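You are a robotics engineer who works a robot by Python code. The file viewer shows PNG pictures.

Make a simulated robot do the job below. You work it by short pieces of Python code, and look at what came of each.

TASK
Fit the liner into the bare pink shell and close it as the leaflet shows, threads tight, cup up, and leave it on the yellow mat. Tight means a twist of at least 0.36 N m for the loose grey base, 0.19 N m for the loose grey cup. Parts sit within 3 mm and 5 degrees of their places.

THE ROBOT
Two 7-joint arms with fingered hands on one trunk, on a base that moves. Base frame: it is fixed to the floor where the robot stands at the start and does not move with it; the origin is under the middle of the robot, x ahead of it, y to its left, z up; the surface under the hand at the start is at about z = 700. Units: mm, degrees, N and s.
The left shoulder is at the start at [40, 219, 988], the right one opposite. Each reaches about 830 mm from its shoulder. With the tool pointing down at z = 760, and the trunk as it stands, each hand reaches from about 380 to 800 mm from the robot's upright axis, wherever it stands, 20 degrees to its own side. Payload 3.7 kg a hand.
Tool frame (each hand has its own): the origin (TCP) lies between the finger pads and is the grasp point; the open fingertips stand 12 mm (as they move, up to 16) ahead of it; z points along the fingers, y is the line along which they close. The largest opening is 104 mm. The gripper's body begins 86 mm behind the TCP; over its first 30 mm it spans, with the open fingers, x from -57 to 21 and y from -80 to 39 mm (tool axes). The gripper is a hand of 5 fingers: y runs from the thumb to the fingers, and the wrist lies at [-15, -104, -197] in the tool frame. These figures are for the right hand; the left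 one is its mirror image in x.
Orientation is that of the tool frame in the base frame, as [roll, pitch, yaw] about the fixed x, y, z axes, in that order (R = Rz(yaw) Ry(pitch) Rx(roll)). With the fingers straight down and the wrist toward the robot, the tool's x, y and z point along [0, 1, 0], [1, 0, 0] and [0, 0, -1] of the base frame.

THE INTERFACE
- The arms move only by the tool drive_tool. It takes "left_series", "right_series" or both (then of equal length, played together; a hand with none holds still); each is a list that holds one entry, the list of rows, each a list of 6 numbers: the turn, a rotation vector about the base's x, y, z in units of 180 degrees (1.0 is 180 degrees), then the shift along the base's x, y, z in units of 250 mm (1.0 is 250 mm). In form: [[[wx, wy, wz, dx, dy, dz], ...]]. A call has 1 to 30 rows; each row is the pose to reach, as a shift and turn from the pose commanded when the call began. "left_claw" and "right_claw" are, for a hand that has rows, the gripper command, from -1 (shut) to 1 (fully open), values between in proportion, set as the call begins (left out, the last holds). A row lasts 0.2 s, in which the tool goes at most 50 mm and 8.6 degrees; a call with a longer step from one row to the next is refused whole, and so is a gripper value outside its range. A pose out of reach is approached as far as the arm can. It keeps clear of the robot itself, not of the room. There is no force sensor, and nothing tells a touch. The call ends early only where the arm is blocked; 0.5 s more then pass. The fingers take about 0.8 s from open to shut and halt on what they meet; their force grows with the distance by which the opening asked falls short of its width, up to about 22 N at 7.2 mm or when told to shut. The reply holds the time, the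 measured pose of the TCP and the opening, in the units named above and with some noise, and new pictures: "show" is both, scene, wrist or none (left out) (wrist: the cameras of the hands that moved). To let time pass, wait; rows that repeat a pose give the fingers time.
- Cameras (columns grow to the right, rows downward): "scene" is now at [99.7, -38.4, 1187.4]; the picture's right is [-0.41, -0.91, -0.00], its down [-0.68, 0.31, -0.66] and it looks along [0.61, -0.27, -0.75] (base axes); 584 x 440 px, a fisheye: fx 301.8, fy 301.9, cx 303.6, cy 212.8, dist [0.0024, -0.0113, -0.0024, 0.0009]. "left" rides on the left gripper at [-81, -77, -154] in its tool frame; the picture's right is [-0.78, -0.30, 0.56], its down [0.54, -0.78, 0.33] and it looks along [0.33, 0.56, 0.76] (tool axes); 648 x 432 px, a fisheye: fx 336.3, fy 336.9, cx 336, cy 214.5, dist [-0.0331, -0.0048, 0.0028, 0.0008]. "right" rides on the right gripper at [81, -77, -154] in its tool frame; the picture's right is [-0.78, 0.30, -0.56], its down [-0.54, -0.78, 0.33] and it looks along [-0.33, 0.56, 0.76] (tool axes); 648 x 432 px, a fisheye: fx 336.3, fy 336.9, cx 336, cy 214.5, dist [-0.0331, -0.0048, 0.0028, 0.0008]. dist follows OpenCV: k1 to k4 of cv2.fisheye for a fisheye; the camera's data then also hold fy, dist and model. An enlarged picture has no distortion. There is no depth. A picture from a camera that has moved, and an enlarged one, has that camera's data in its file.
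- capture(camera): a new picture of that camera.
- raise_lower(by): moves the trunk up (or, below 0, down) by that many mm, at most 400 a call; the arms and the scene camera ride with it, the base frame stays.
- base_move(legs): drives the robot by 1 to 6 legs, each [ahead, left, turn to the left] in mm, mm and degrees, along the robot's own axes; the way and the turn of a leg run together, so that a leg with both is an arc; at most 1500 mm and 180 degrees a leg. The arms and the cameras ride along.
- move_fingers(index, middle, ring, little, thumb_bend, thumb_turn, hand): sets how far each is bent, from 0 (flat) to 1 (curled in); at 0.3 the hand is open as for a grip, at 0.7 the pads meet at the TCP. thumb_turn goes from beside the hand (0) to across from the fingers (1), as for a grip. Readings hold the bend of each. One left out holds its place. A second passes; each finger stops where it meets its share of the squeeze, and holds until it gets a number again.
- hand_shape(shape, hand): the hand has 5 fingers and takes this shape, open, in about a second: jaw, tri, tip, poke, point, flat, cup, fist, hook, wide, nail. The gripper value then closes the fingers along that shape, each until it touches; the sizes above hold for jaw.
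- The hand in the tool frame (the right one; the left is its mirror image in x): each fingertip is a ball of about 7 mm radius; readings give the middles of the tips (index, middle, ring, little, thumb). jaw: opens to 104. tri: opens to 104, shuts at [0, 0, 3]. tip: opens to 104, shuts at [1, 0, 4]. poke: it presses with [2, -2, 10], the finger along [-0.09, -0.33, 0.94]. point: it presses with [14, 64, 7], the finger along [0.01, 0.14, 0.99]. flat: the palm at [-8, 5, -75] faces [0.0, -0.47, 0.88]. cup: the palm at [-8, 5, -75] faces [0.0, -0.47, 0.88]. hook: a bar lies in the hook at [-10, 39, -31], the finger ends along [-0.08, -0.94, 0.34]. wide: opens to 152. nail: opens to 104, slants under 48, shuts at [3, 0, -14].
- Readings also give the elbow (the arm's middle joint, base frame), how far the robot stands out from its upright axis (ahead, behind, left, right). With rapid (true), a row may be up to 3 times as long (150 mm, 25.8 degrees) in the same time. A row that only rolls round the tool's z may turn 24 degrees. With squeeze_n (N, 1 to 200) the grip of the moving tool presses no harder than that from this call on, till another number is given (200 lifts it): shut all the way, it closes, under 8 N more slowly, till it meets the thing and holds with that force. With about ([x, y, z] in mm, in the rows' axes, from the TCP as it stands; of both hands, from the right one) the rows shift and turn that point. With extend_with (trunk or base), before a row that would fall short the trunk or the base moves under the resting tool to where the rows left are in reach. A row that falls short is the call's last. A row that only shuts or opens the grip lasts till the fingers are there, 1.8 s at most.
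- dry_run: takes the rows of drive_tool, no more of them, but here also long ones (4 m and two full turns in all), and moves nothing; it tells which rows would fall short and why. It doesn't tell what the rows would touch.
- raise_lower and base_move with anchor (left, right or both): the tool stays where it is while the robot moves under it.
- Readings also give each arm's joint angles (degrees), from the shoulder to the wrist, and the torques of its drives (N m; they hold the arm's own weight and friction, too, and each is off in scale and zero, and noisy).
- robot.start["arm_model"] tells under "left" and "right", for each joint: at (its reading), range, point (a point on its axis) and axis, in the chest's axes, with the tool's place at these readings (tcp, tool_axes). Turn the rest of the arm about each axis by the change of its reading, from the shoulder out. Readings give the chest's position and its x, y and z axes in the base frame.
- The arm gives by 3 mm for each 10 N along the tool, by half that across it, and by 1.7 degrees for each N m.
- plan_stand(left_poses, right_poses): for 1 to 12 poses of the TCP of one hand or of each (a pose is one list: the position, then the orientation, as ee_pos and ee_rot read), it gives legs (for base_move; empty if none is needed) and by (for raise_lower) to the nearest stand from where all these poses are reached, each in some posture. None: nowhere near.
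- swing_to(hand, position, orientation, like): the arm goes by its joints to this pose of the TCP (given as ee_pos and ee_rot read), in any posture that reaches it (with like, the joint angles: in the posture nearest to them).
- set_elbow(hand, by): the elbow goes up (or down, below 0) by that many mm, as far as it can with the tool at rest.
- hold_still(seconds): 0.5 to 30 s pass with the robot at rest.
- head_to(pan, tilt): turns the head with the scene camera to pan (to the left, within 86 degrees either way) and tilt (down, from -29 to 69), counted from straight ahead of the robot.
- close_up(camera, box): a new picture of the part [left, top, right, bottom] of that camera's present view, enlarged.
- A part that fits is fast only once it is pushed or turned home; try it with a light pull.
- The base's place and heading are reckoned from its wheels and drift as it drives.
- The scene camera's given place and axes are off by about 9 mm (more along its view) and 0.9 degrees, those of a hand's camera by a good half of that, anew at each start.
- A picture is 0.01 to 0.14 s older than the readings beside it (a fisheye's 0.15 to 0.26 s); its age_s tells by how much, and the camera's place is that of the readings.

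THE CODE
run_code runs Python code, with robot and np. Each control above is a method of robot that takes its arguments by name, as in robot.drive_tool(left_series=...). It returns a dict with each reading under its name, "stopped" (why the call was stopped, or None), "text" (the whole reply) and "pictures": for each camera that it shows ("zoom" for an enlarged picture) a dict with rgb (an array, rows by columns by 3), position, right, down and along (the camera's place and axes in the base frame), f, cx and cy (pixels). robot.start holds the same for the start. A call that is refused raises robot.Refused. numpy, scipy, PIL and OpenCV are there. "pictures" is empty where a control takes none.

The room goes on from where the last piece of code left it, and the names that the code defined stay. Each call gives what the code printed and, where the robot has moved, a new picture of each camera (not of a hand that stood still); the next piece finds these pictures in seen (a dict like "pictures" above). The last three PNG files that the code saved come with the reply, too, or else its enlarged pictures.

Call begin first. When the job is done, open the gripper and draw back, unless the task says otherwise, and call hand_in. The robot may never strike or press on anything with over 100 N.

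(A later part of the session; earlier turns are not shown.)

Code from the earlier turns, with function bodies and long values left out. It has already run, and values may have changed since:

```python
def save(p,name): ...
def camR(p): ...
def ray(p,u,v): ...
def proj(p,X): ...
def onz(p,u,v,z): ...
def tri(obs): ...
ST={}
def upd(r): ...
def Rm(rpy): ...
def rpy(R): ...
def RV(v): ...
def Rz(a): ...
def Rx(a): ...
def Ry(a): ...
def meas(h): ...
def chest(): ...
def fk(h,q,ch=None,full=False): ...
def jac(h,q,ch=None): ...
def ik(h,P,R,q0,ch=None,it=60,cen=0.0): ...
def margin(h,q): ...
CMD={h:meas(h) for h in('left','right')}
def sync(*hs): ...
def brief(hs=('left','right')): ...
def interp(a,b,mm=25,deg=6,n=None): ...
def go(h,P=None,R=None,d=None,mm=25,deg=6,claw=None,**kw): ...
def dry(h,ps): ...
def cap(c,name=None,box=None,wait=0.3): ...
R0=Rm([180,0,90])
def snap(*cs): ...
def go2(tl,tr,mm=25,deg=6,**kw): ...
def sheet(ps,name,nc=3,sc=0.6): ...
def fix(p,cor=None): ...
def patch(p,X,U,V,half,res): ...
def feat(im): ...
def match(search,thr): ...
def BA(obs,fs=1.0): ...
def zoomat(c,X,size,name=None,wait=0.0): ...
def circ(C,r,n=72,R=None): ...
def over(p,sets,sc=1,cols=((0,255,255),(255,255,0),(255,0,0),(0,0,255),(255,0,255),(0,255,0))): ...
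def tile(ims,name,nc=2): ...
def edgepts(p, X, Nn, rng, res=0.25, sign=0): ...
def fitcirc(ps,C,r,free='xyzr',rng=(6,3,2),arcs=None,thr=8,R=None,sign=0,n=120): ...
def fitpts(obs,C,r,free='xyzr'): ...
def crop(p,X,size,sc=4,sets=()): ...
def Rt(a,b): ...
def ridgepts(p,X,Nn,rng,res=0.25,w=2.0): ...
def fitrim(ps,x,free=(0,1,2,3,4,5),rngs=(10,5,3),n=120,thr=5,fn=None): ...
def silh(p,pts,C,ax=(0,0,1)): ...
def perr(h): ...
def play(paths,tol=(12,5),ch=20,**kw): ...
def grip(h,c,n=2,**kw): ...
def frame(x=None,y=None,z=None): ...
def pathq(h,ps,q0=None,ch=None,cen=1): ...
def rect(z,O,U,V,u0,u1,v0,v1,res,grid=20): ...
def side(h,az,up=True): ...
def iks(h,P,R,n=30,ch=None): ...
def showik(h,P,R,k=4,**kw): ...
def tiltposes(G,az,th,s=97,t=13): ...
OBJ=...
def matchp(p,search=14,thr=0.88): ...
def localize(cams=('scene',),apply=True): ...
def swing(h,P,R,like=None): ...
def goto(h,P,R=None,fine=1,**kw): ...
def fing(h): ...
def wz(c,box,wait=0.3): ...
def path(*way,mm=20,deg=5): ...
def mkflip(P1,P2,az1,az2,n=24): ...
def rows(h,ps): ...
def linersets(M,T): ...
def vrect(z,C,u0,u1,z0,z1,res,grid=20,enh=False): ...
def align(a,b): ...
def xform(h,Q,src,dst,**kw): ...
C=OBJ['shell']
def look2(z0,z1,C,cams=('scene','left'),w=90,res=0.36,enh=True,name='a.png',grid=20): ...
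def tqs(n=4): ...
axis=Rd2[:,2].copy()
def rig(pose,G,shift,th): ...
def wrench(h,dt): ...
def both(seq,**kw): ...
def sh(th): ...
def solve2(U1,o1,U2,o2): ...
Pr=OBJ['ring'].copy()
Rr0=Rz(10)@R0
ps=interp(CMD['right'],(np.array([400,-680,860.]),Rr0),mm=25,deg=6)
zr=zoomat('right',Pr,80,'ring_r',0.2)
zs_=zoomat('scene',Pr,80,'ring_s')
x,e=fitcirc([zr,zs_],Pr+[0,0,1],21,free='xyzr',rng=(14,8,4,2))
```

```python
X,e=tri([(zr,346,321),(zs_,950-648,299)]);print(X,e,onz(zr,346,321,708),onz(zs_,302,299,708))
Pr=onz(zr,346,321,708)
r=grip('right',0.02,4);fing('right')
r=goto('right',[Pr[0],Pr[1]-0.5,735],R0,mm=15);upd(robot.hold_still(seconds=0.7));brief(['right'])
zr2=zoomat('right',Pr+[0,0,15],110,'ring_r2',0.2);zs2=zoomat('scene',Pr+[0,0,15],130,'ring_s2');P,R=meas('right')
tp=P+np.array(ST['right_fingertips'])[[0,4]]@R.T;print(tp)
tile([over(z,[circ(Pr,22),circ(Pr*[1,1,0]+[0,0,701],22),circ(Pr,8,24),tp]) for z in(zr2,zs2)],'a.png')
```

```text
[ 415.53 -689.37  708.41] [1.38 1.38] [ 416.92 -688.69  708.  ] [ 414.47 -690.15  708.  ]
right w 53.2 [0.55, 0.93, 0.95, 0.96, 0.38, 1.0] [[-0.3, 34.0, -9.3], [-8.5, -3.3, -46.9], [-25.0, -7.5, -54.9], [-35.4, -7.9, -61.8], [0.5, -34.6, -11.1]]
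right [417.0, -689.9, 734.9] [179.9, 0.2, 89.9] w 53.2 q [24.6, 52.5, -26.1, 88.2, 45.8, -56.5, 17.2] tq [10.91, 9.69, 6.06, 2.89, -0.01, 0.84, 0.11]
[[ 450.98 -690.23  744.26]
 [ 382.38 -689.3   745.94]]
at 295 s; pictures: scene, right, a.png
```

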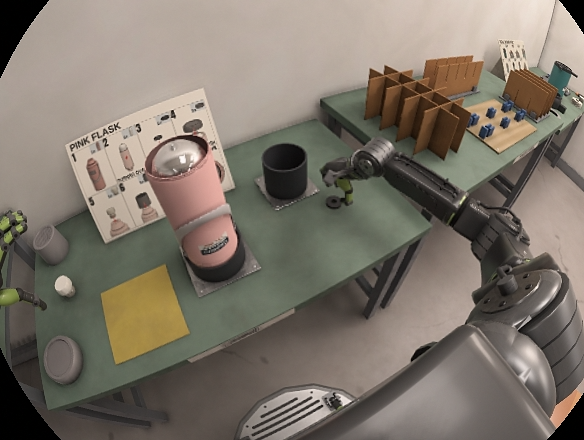

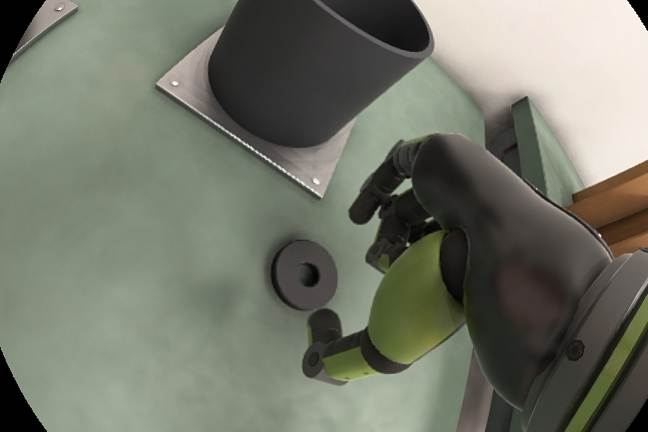

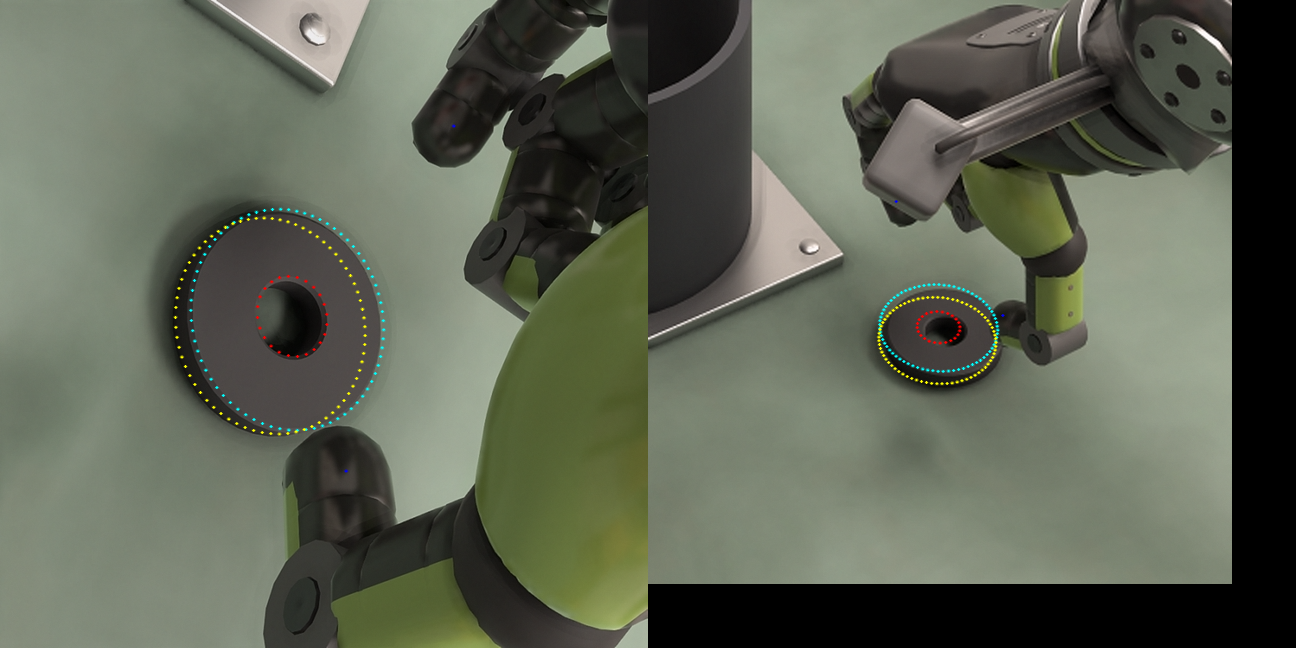

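```python
r=goto('right',[Pr[0]-0.3,Pr[1]-0.5,708],R0,mm=8);t0=tqs(2)
for k in range(8):
    r=go('right',d=[0,0,-2]);t=tqs(1);w=wrench('right',t['right']-t0['right']);print(w,ST['right_ee_pos'],ST['right_fingertips'][0],ST['right_fingertips'][4])
    if w[2]<-3: break
zr2=zoomat('right',Pr+[0,0,5],110,'ring_r2',0.2);zs2=zoomat('scene',Pr+[0,0,15],130,'ring_s2')
tile([zr2['rgb'],zs2['rgb']],'a.png')
```

```text
[ 1.65  0.86 -0.37 -0.12  0.32  0.01] [415.1, -689.1, 707.8] [-0.3, 34.0, -9.3] [0.5, -34.6, -11.1]
[-0.26  0.3   0.41 -0.02  0.06  0.06] [416.0, -688.3, 704.9] [-0.3, 34.0, -9.3] [0.5, -34.6, -11.1]
[ 1.17 -0.06 -0.31  0.02  0.24  0.08] [416.5, -688.9, 703.1] [-0.3, 34.0, -9.3] [0.5, -34.6, -11.1]
[-1.2   0.78  0.12 -0.07 -0.21 -0.06] [414.5, -688.3, 701.4] [-0.3, 34.0, -9.3] [0.5, -34.6, -11.1]
[ 1.   -0.14 -0.51  0.07  0.16  0.09] [416.6, -688.8, 698.2] [-0.3, 34.0, -9.3] [0.5, -34.6, -11.1]
[-1.67  1.08 -1.69 -0.05 -0.23  0.  ] [415.4, -689.3, 697.8] [-0.3, 34.0, -9.3] [0.5, -34.6, -11.1]
[ 0.86  0.52 -5.9  -0.11 -0.1  -0.03] [415.6, -689.4, 697.5] [0.1, 33.2, -10.0] [0.5, -34.6, -11.1]
at 305 s; pictures: scene, right, a.png
```

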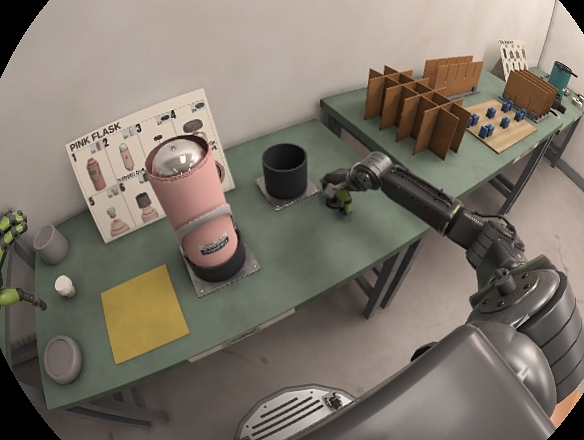

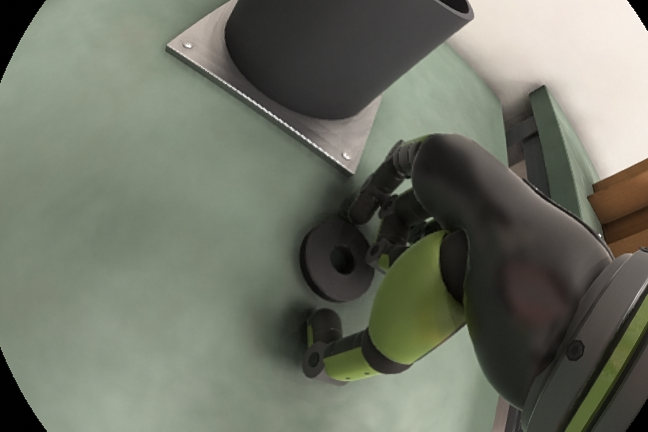

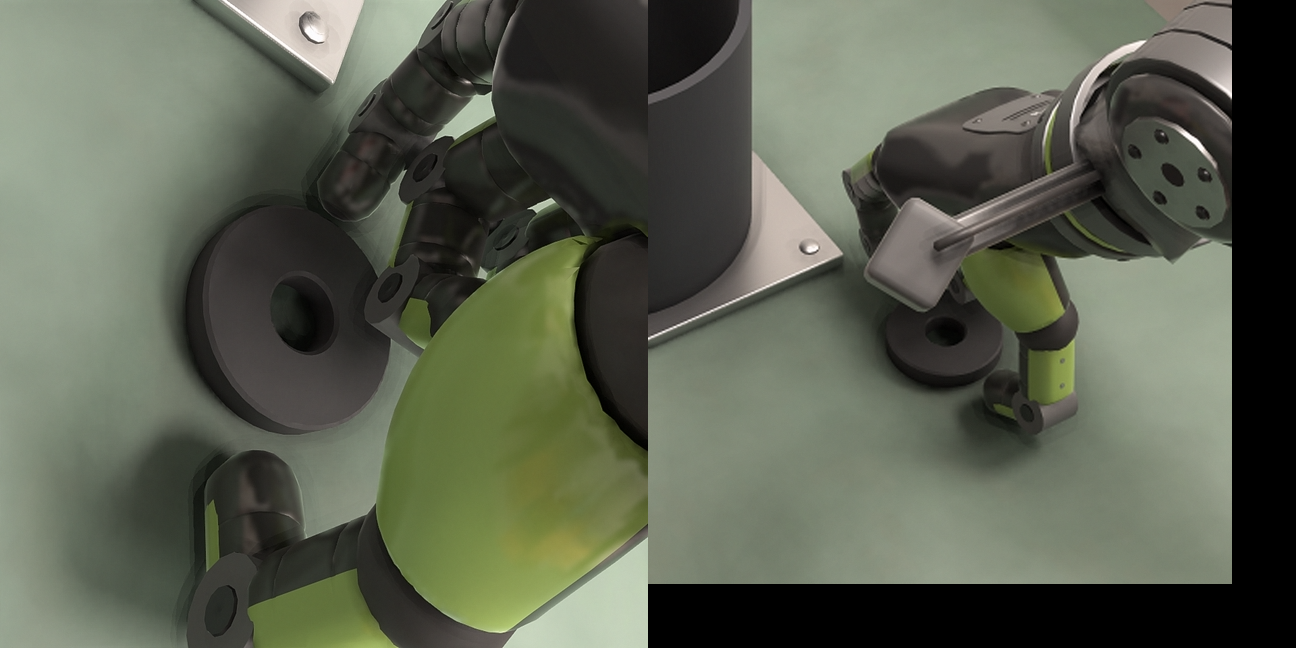

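```python
r=grip('right',-1,8,squeeze_n=5);fing('right');print(ST['right_ee_pos'])
a=zoomat('right',Pr+[0,0,5],110,None,0.3)
r=go('right',d=[0,0,32],mm=8);fing('right');upd(robot.hold_still(seconds=0.5))
b=zoomat('right',Pr+[0,0,32],110,None,0.2);c_=zoomat('scene',Pr+[0,0,32],130)
tile([a['rgb'],b['rgb'],c_['rgb']],'a.png')
```

```text
right w 37.7 [0.66, 1.0, 1.0, 1.0, 0.44, 1.0] [[0.4, 26.2, -13.5], [-9.8, -2.9, -57.5], [-24.7, -5.7, -63.7], [-36.2, -6.4, -69.4], [1.7, -27.8, -15.1]]
[415.3, -690.4, 695.3]
right w 37.5 [0.66, 1.0, 1.0, 1.0, 0.44, 1.0] [[0.4, 26.2, -13.5], [-9.8, -2.9, -57.5], [-25.4, -4.7, -64.3], [-36.2, -6.4, -69.4], [1.1, -26.9, -15.6]]
at 309 s; pictures: scene, right, a.png
```

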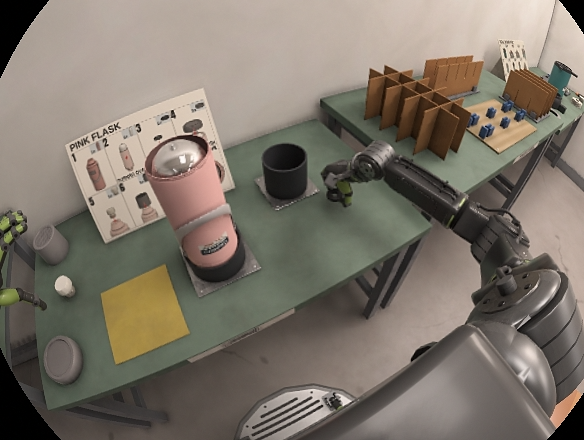

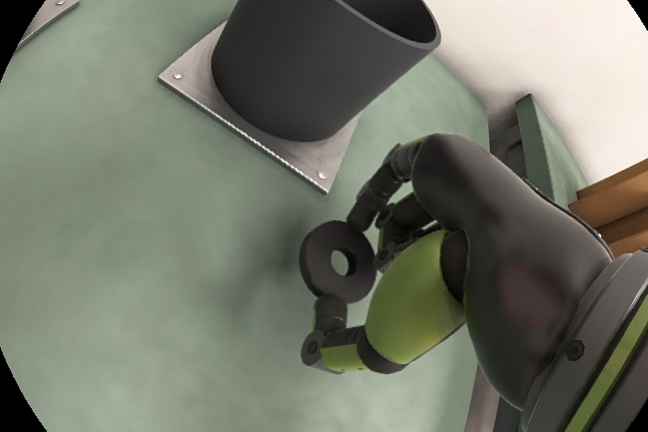

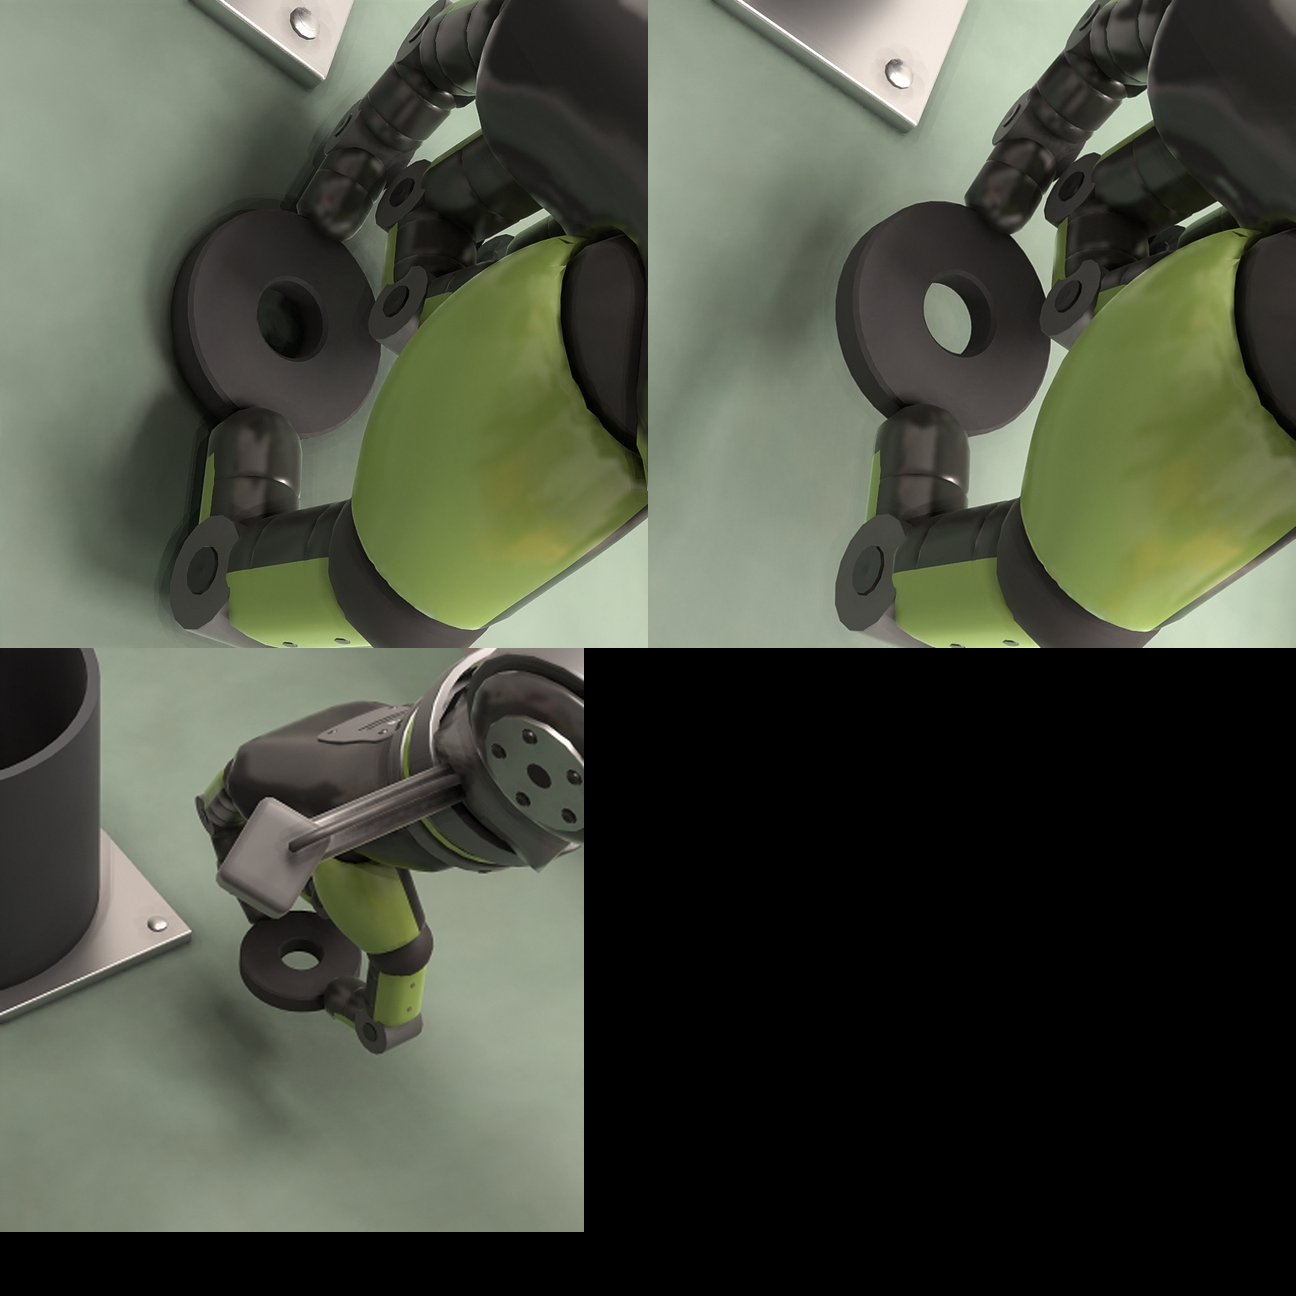

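```python
r=go('right',[400,-670,900],mm=20)
Rr1=Rz(35)@R0
r=go('right',[400,-560,1090],Rz(20)@R0,mm=22,deg=4);print(r['bad'])
r=go('right',[C[0],C[1],1085],Rr1,mm=20,deg=4);fing('right')
r=goto('left',[400,-130,1030],Rz(-62)@Ry(-62)@R0,fine=0,mm=25)
upd(robot.head_to(pan=-8,tilt=32))
r=goto('right',[C[0],C[1],1050],Rr1,mm=8);upd(robot.hold_still(seconds=0.7));brief()
zs=look2(1000,1090,C,cams=('scene','left'),w=60,res=0.2,enh=False,grid=10)
zr3=zoomat('right',C+[0,0,25],120);save(zr3,'b.png')
```

```text
False
right w 37.5 [0.66, 1.0, 1.0, 1.0, 0.44, 1.0] [[0.3, 26.0, -14.2], [-9.8, -2.9, -57.5], [-25.4, -4.7, -64.3], [-36.2, -6.4, -69.4], [2.3, -26.4, -15.2]]
left [402.3, -131.5, 1029.3] [118.1, 0.0, 27.9] w 151.7 q [55.3, 65.5, -59.7, 101.0, 2.2, 31.5, 76.5] tq [12.64, 5.69, 6.15, 0.85, 0.54, 0.24, 0.14]
right [412.6, -348.5, 1051.3] [-179.9, 0.0, 124.9] w 37.5 q [78.5, 22.2, -45.4, 94.7, 62.6, -96.7, 22.3] tq [16.3, 0.05, 5.49, 0.86, -0.12, 0.82, 0.11]
scene [-0.1 -1.   0. ] [   8.67 -308.57 1342.09]
left [-0.89 -0.46  0.  ] [ 243.44  -20.25 1036.62]
at 324 s; pictures: scene, right, left, a.png, b.png
```

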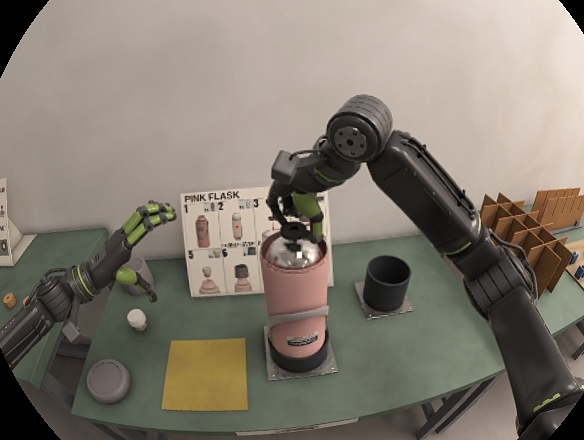

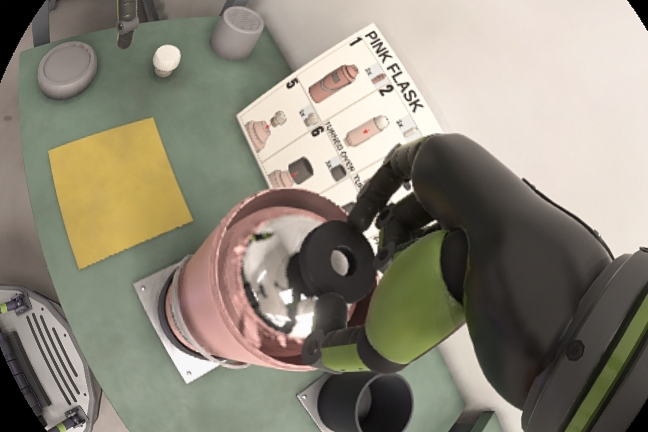

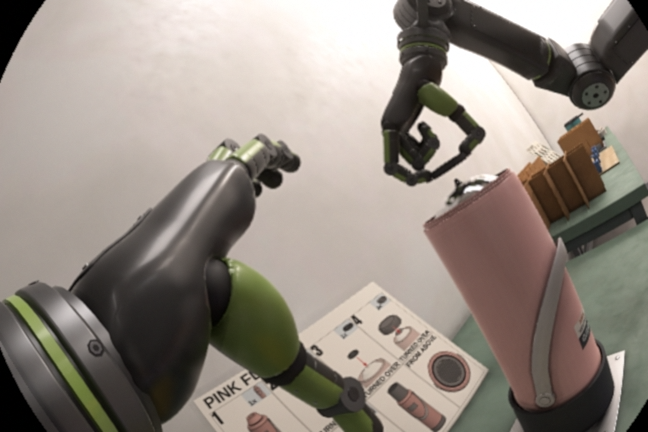

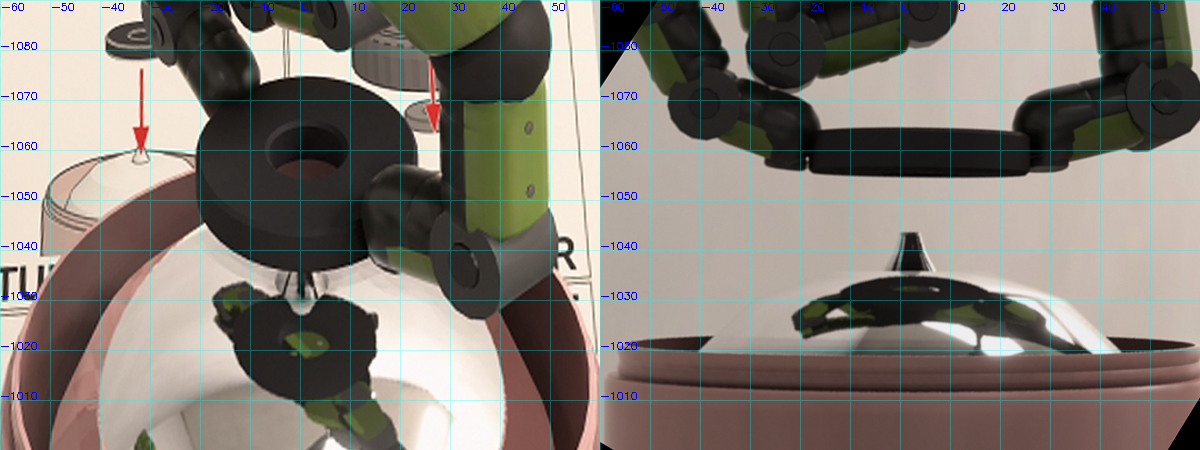

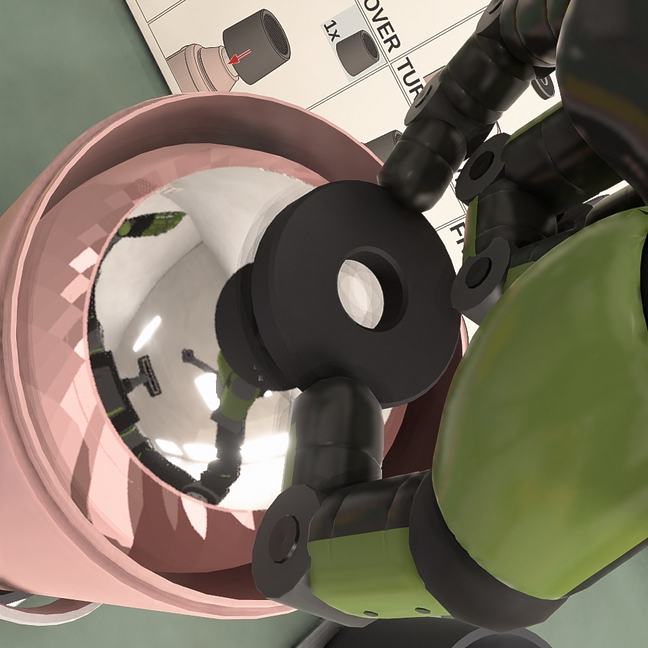

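```python
r=go('right',d=[1.2,0.9,-4],mm=2);r=go('right',d=[0,0,-10],mm=3);t0=tqs(2);brief(['right'])
zs=look2(1000,1090,C,cams=('scene','left'),w=60,res=0.2,enh=False,grid=10)
zr3=zoomat('right',C+[0,0,25],90);save(zr3,'b.png')
```

```text
right [414.5, -346.3, 1035.7] [-179.9, 0.0, 124.9] w 38.2 q [76.8, 22.5, -46.0, 95.4, 61.6, -95.4, 22.3] tq [16.55, 0.06, 5.55, 0.94, -0.13, 0.74, 0.14]
scene [-0.1 -1.   0. ] [   8.67 -308.57 1342.09]
left [-0.89 -0.46  0.  ] [ 243.44  -20.25 1036.62]
at 327 s; pictures: scene, right, a.png, b.png
```

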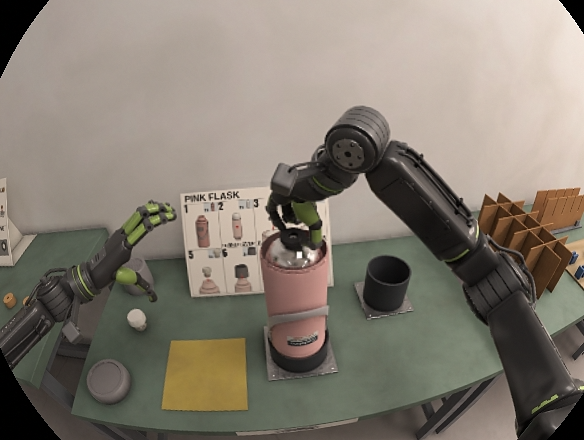

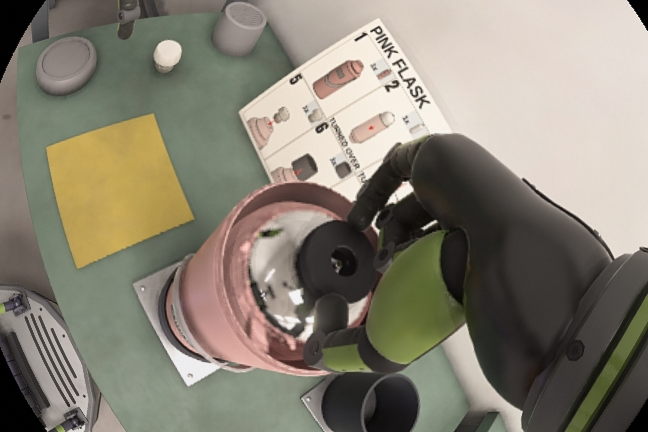

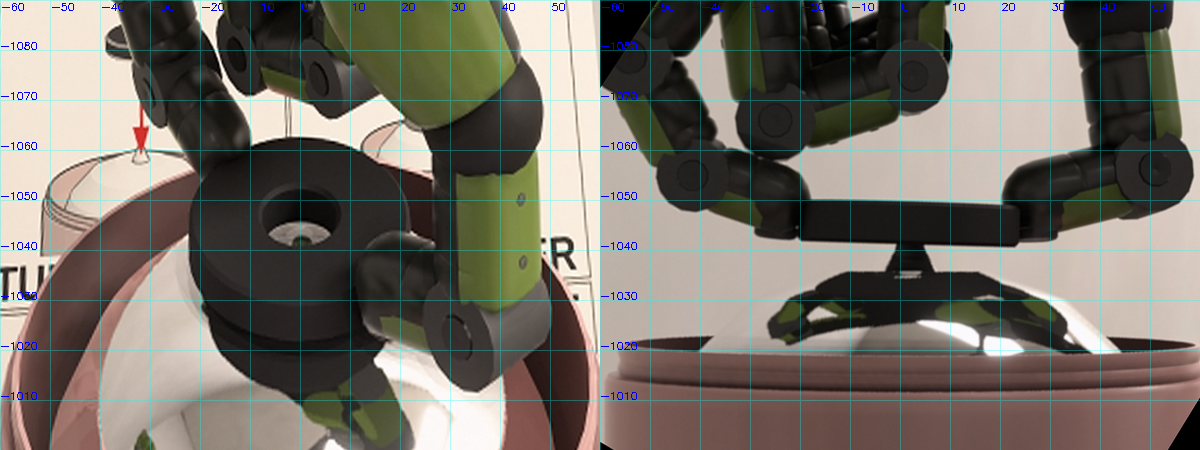

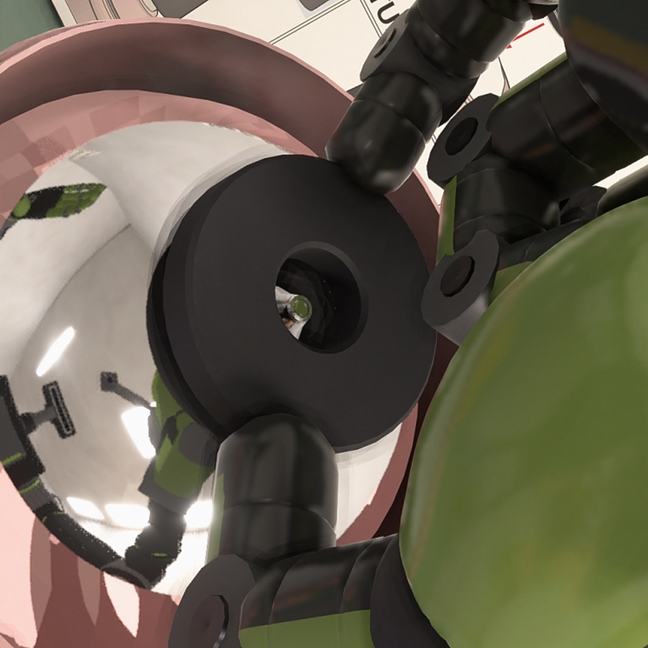

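```python
for dz in(-4,-2,-1.5,-1.5,-1):
    r=go('right',d=[0,0,dz],mm=2);t=tqs(2);w=wrench('right',t['right']-t0['right']);print(w,ST['right_ee_pos'],ST['right_fingertips'][0],ST['right_fingertips'][4])
    if w[2]<-1.8: break
zs=look2(1000,1090,C,cams=('scene','left'),w=60,res=0.2,enh=False,grid=10)
```

```text
[ 0.04  0.06 -0.3   0.01 -0.06 -0.02] [414.4, -347.9, 1031.2] [2.3, 26.4, -14.0] [0.6, -26.9, -14.8]
[ 0.38  0.21 -1.24  0.01 -0.    0.05] [413.0, -348.0, 1030.8] [2.3, 26.4, -14.0] [1.7, -27.2, -15.0]
[ 0.14  1.   -2.21 -0.1   0.01 -0.02] [412.9, -347.9, 1030.4] [2.3, 26.4, -14.0] [1.7, -27.2, -15.0]
scene [-0.1 -1.   0. ] [   8.37 -308.67 1340.39]
left [-0.89 -0.46  0.  ] [ 243.34  -20.25 1036.62]
at 331 s; pictures: scene, right, a.png
```

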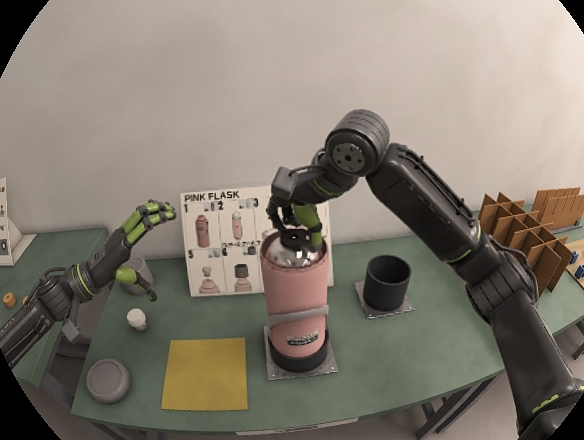

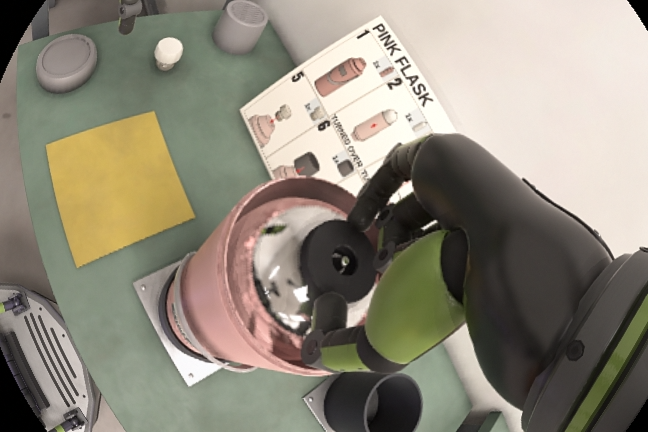

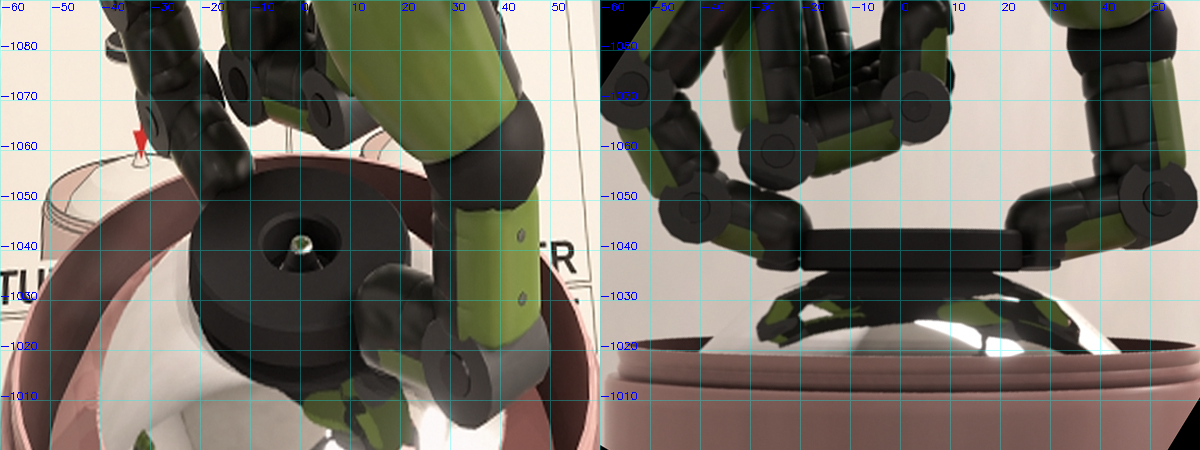

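```python
r=go('right',d=[0,0,1]);r=grip('right',0.0,5);fing('right')
r=go('right',d=[0,0,45],mm=8);upd(robot.hold_still(seconds=1))
zs=look2(1000,1090,C,cams=('scene','left'),w=60,res=0.2,enh=False,grid=10)
zr3=zoomat('right',C+[0,0,15],130);save(zr3,'b.png')
```

```text
right w 51.2 [0.57, 0.93, 0.95, 0.96, 0.38, 1.0] [[0.2, 33.0, -11.6], [-8.3, -4.5, -47.1], [-24.5, -7.6, -54.6], [-35.4, -8.0, -61.8], [0.0, -33.1, -11.6]]
scene [-0.1 -1.   0. ] [   8.67 -308.57 1340.29]
left [-0.89 -0.46  0.  ] [ 243.44  -20.25 1036.62]
at 336 s; pictures: scene, right, a.png, b.png
```

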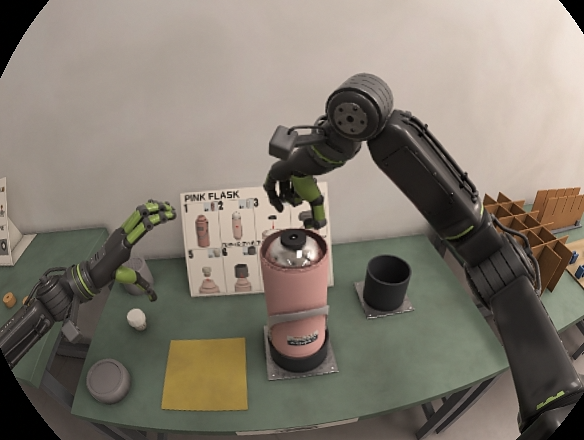

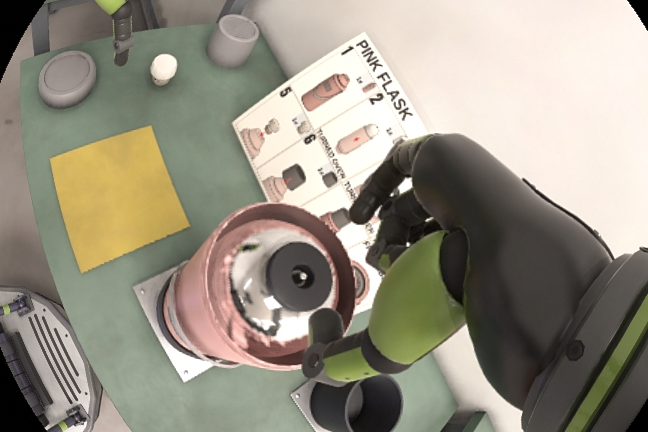

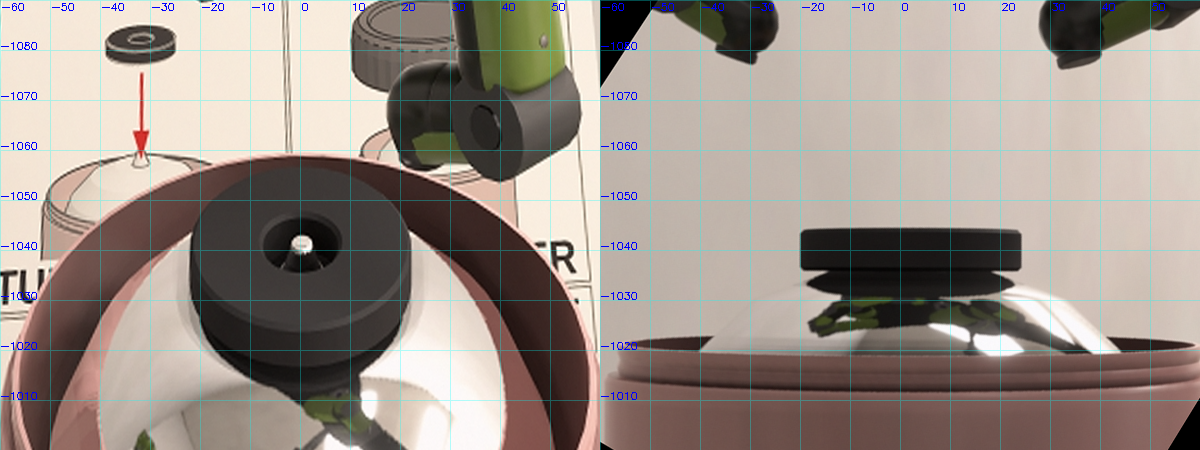

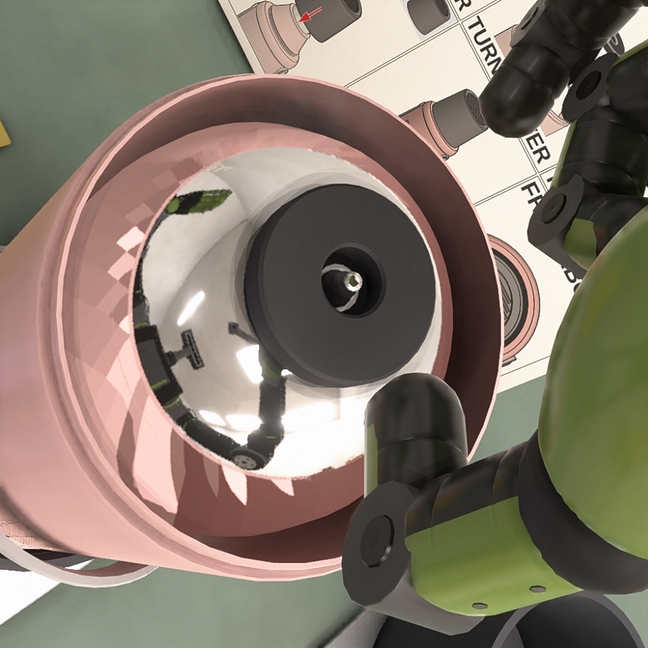

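```python
r=go('right',d=[0,0,25]);r=go('right',[340,-600,1080],Rz(20)@R0,mm=30)
upd(robot.hand_shape(shape='wide',hand='right'));r=grip('right',1,2,squeeze_n=200)
Ru=side('right',50);au=Ru[:,2]
q,e=ik('right',np.array([330,-600,1000.]),Ru,[10,50,-15,120,20,-20,120]);print(q,e)
q2,e=ik('right',np.array([C[0],C[1],960.])-au*120,Ru,q);print(q2,e);q2,e=ik('right',np.array([C[0],C[1],960.]),Ru,q2);print(q2,e)
r=swing('right',[330,-600,1000],Ru,q)
for nm,P,R in [('base',[310,135,725],Rz(0)@R0),('base',[310,135,725],Rz(30)@R0)]+[('top%d'%y,[413,-349,1035],Rz(y)@R0) for y in(50,20,-10,-40,-70,-100,-130)]:
    print(nm);showik('left',P,R,n=8,k=2)
```

```text
[-31.37  53.17  22.53 130.13  18.9  -11.75 127.95] 0.0024071151015425058
[-11.15  25.9  -10.2  136.03  -6.01 -30.56 118.12] 0.005087428487379902
[  6.99  10.05 -23.19 120.51 -15.81 -35.98 115.11] 0.023476252559705455
right [329.6, -600.5, 1001.1] [-82.8, -89.9, -47.1] w 151.8 q [6.4, 99.8, -44.5, 130.1, 114.9, 43.9, 55.5] tq [5.67, 11.44, 5.61, 0.61, -0.37, 1.1, 0.0]
base
   [ -4.  33.  17. 103.  39. -70.  -7.] m 41.0 elbow [-76. 105. 854.]
   [ 61.  82. -96. 104.  42. -28.  52.] m 40.0 elbow [ -23.  239. 1084.]
base
   [ -4.  37.   5. 109.  16. -75.  37.] m 35.0 elbow [-75. 120. 865.]
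   [ 63.  77. -98. 109.  27. -53.  92.] m 35.0 elbow [   1.  232. 1074.]
top50
   [ 115.  -12. -105.   59.   88. -103.  114.] m 11.0 elbow [ 203. -157. 1241.]
   [ 117.  -13. -109.   59.  -88.  100.  -66.] m 10.0 elbow [ 198. -160. 1251.]
top20
   [ 117.   -1. -104.   77.  -97.   86.  -84.] m 22.0 elbow [ 208.  -96. 1257.]
   [109.   0. -94.  77.  73. -94.  95.] m 21.0 elbow [ 223.  -91. 1221.]
top-10
   [ 107.   10.  -91.   86. -108.   79. -111.] m 33.0 elbow [ 225.  -37. 1209.]
   [104.  10. -87.  86.  70. -81.  68.] m 33.0 elbow [ 228.  -37. 1197.]
top-40
   [ 98.  15. -80.  85.  78. -71.  32.] m 38.0 elbow [ 230.   -8. 1164.]
   [ 103.   16.  -87.   85.  -98.   66. -147.] m 25.0 elbow [ 225.   -5. 1187.]
top-70
   [ 90.  12. -67.  74.  89. -76. -10.] m 35.0 elbow [ 236.  -21. 1124.]
top-100
   [ 96.   6. -75.  53. -66.  82. 129.] m 29.0 elbow [ 238.  -57. 1155.]
   [ 91.   5. -65.  53. 104. -87. -49.] m 28.0 elbow [ 240.  -65. 1133.]
top-130
at 345 s; pictures: scene, right
```

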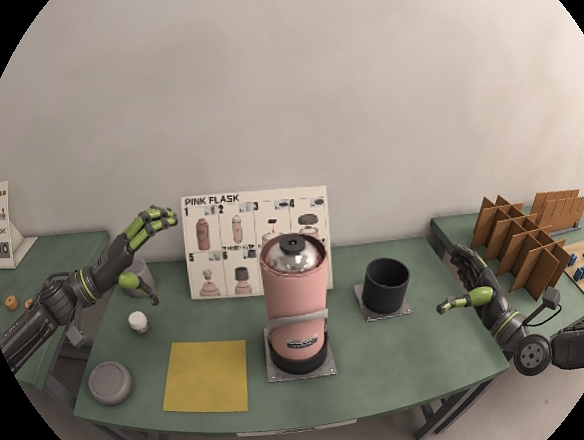

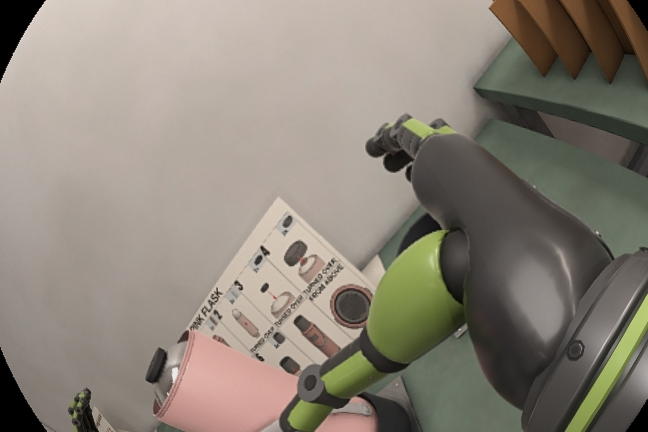

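```python
r=swing('left',[330,135,930],R0,[45,55,-35,115,50,-80,35])
r=goto('left',[330,215,830],R0,mm=25)
upd(robot.head_to(pan=40,tilt=50));upd(robot.hold_still(seconds=0.5));brief(['left'])
B0=np.array([312,135,725.])
zl=zoomat('left',B0,190,'base_l',0.2);zs_=zoomat('scene',B0,190,'base_s')
tile([zl['rgb'],zs_['rgb']],'a.png')
```

```text
left [329.5, 134.7, 930.1] [179.7, 0.1, 90.1] w 151.7 q [12.9, 84.2, -6.4, 111.6, 72.4, -63.8, 24.8] tq [8.58, 12.84, 6.11, -0.38, -0.36, 0.67, 0.15]
left [330.1, 215.4, 833.4] [180.0, 0.2, 90.0] w 151.7 q [-1.4, 89.2, -13.7, 96.3, 81.1, -38.3, 10.4] tq [8.28, 14.56, 6.06, -0.68, -0.14, 0.73, 0.14]
at 354 s; pictures: scene, left, a.png
```

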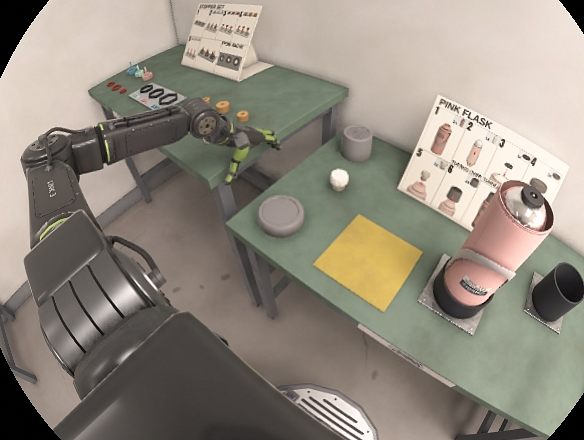

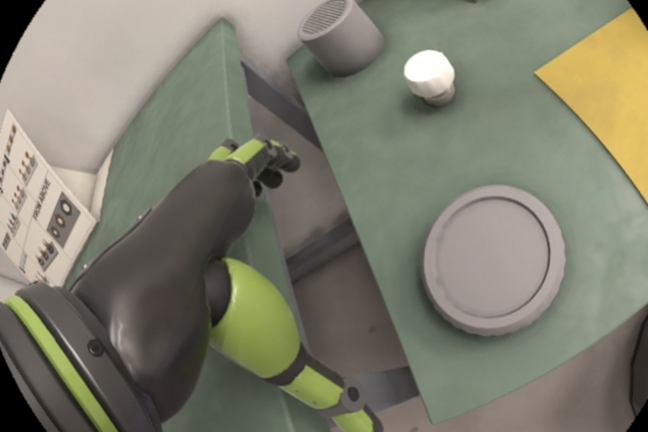

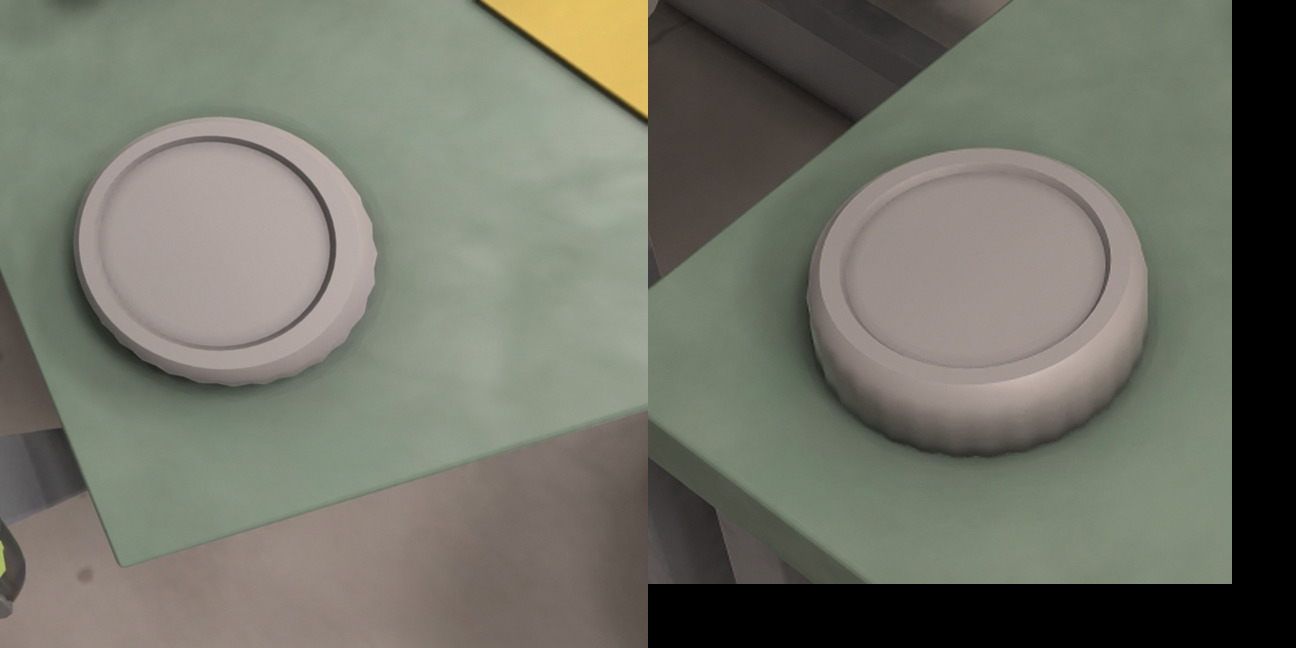

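```python
x,e=fitpts([(zl,[(336,245),(213,136),(97,235),(222,350),(300,165),(305,322)]),(zs_,[(1111-648,260),(985-648,164),(840-648,268),(965-648,367)])],[312,135,738],50);print(x,e)
xb,e=fitcirc([zl,zs_],x[:3],x[3],rng=(3,2));print(xb,e)
print(silh(zs_,[(807-648,298),(1148-648,275),(1146-648,320),(812-648,335)],xb[:3]))
print(fitpts([(zs_,[(980-648,457),(870-648,420),(1100-648,413)])],[xb[0],xb[1],701],62,free='r'))
tile([over(z,[circ(xb[:3],xb[3]),circ(xb[:3],57),circ([xb[0],xb[1],701],63),circ([xb[0],xb[1],730],63)]) for z in(zl,zs_)],'a.png')
zl2=zoomat('left',[515,90,730],110,'stop_l');zs2=zoomat('scene',[515,90,730],110,'stop_s');zl3=zoomat('left',[665,140,740],170,'cup_l');zs3=zoomat('scene',[665,140,740],170,'cup_s')
tile([z['rgb'] for z in(zl2,zs2,zl3,zs3)],'b.png')
```

```text
[322.7  130.73 735.42  47.54] [-2.8 -0.5 -1.   0.4  1.3  2.1  1.5 -0.4  0.2 -1.1]
[323.62 131.84 734.28  48.04] (201, 0.19)
[[ 60.09 731.97]
 [-61.35 725.44]
 [-60.43 699.82]
 [ 60.91 711.58]]
(array([323.62, 131.84, 701.  ,  60.24]), array([ 2.7, -5. ,  2.7]))
at 354 s; pictures: a.png, b.png
```

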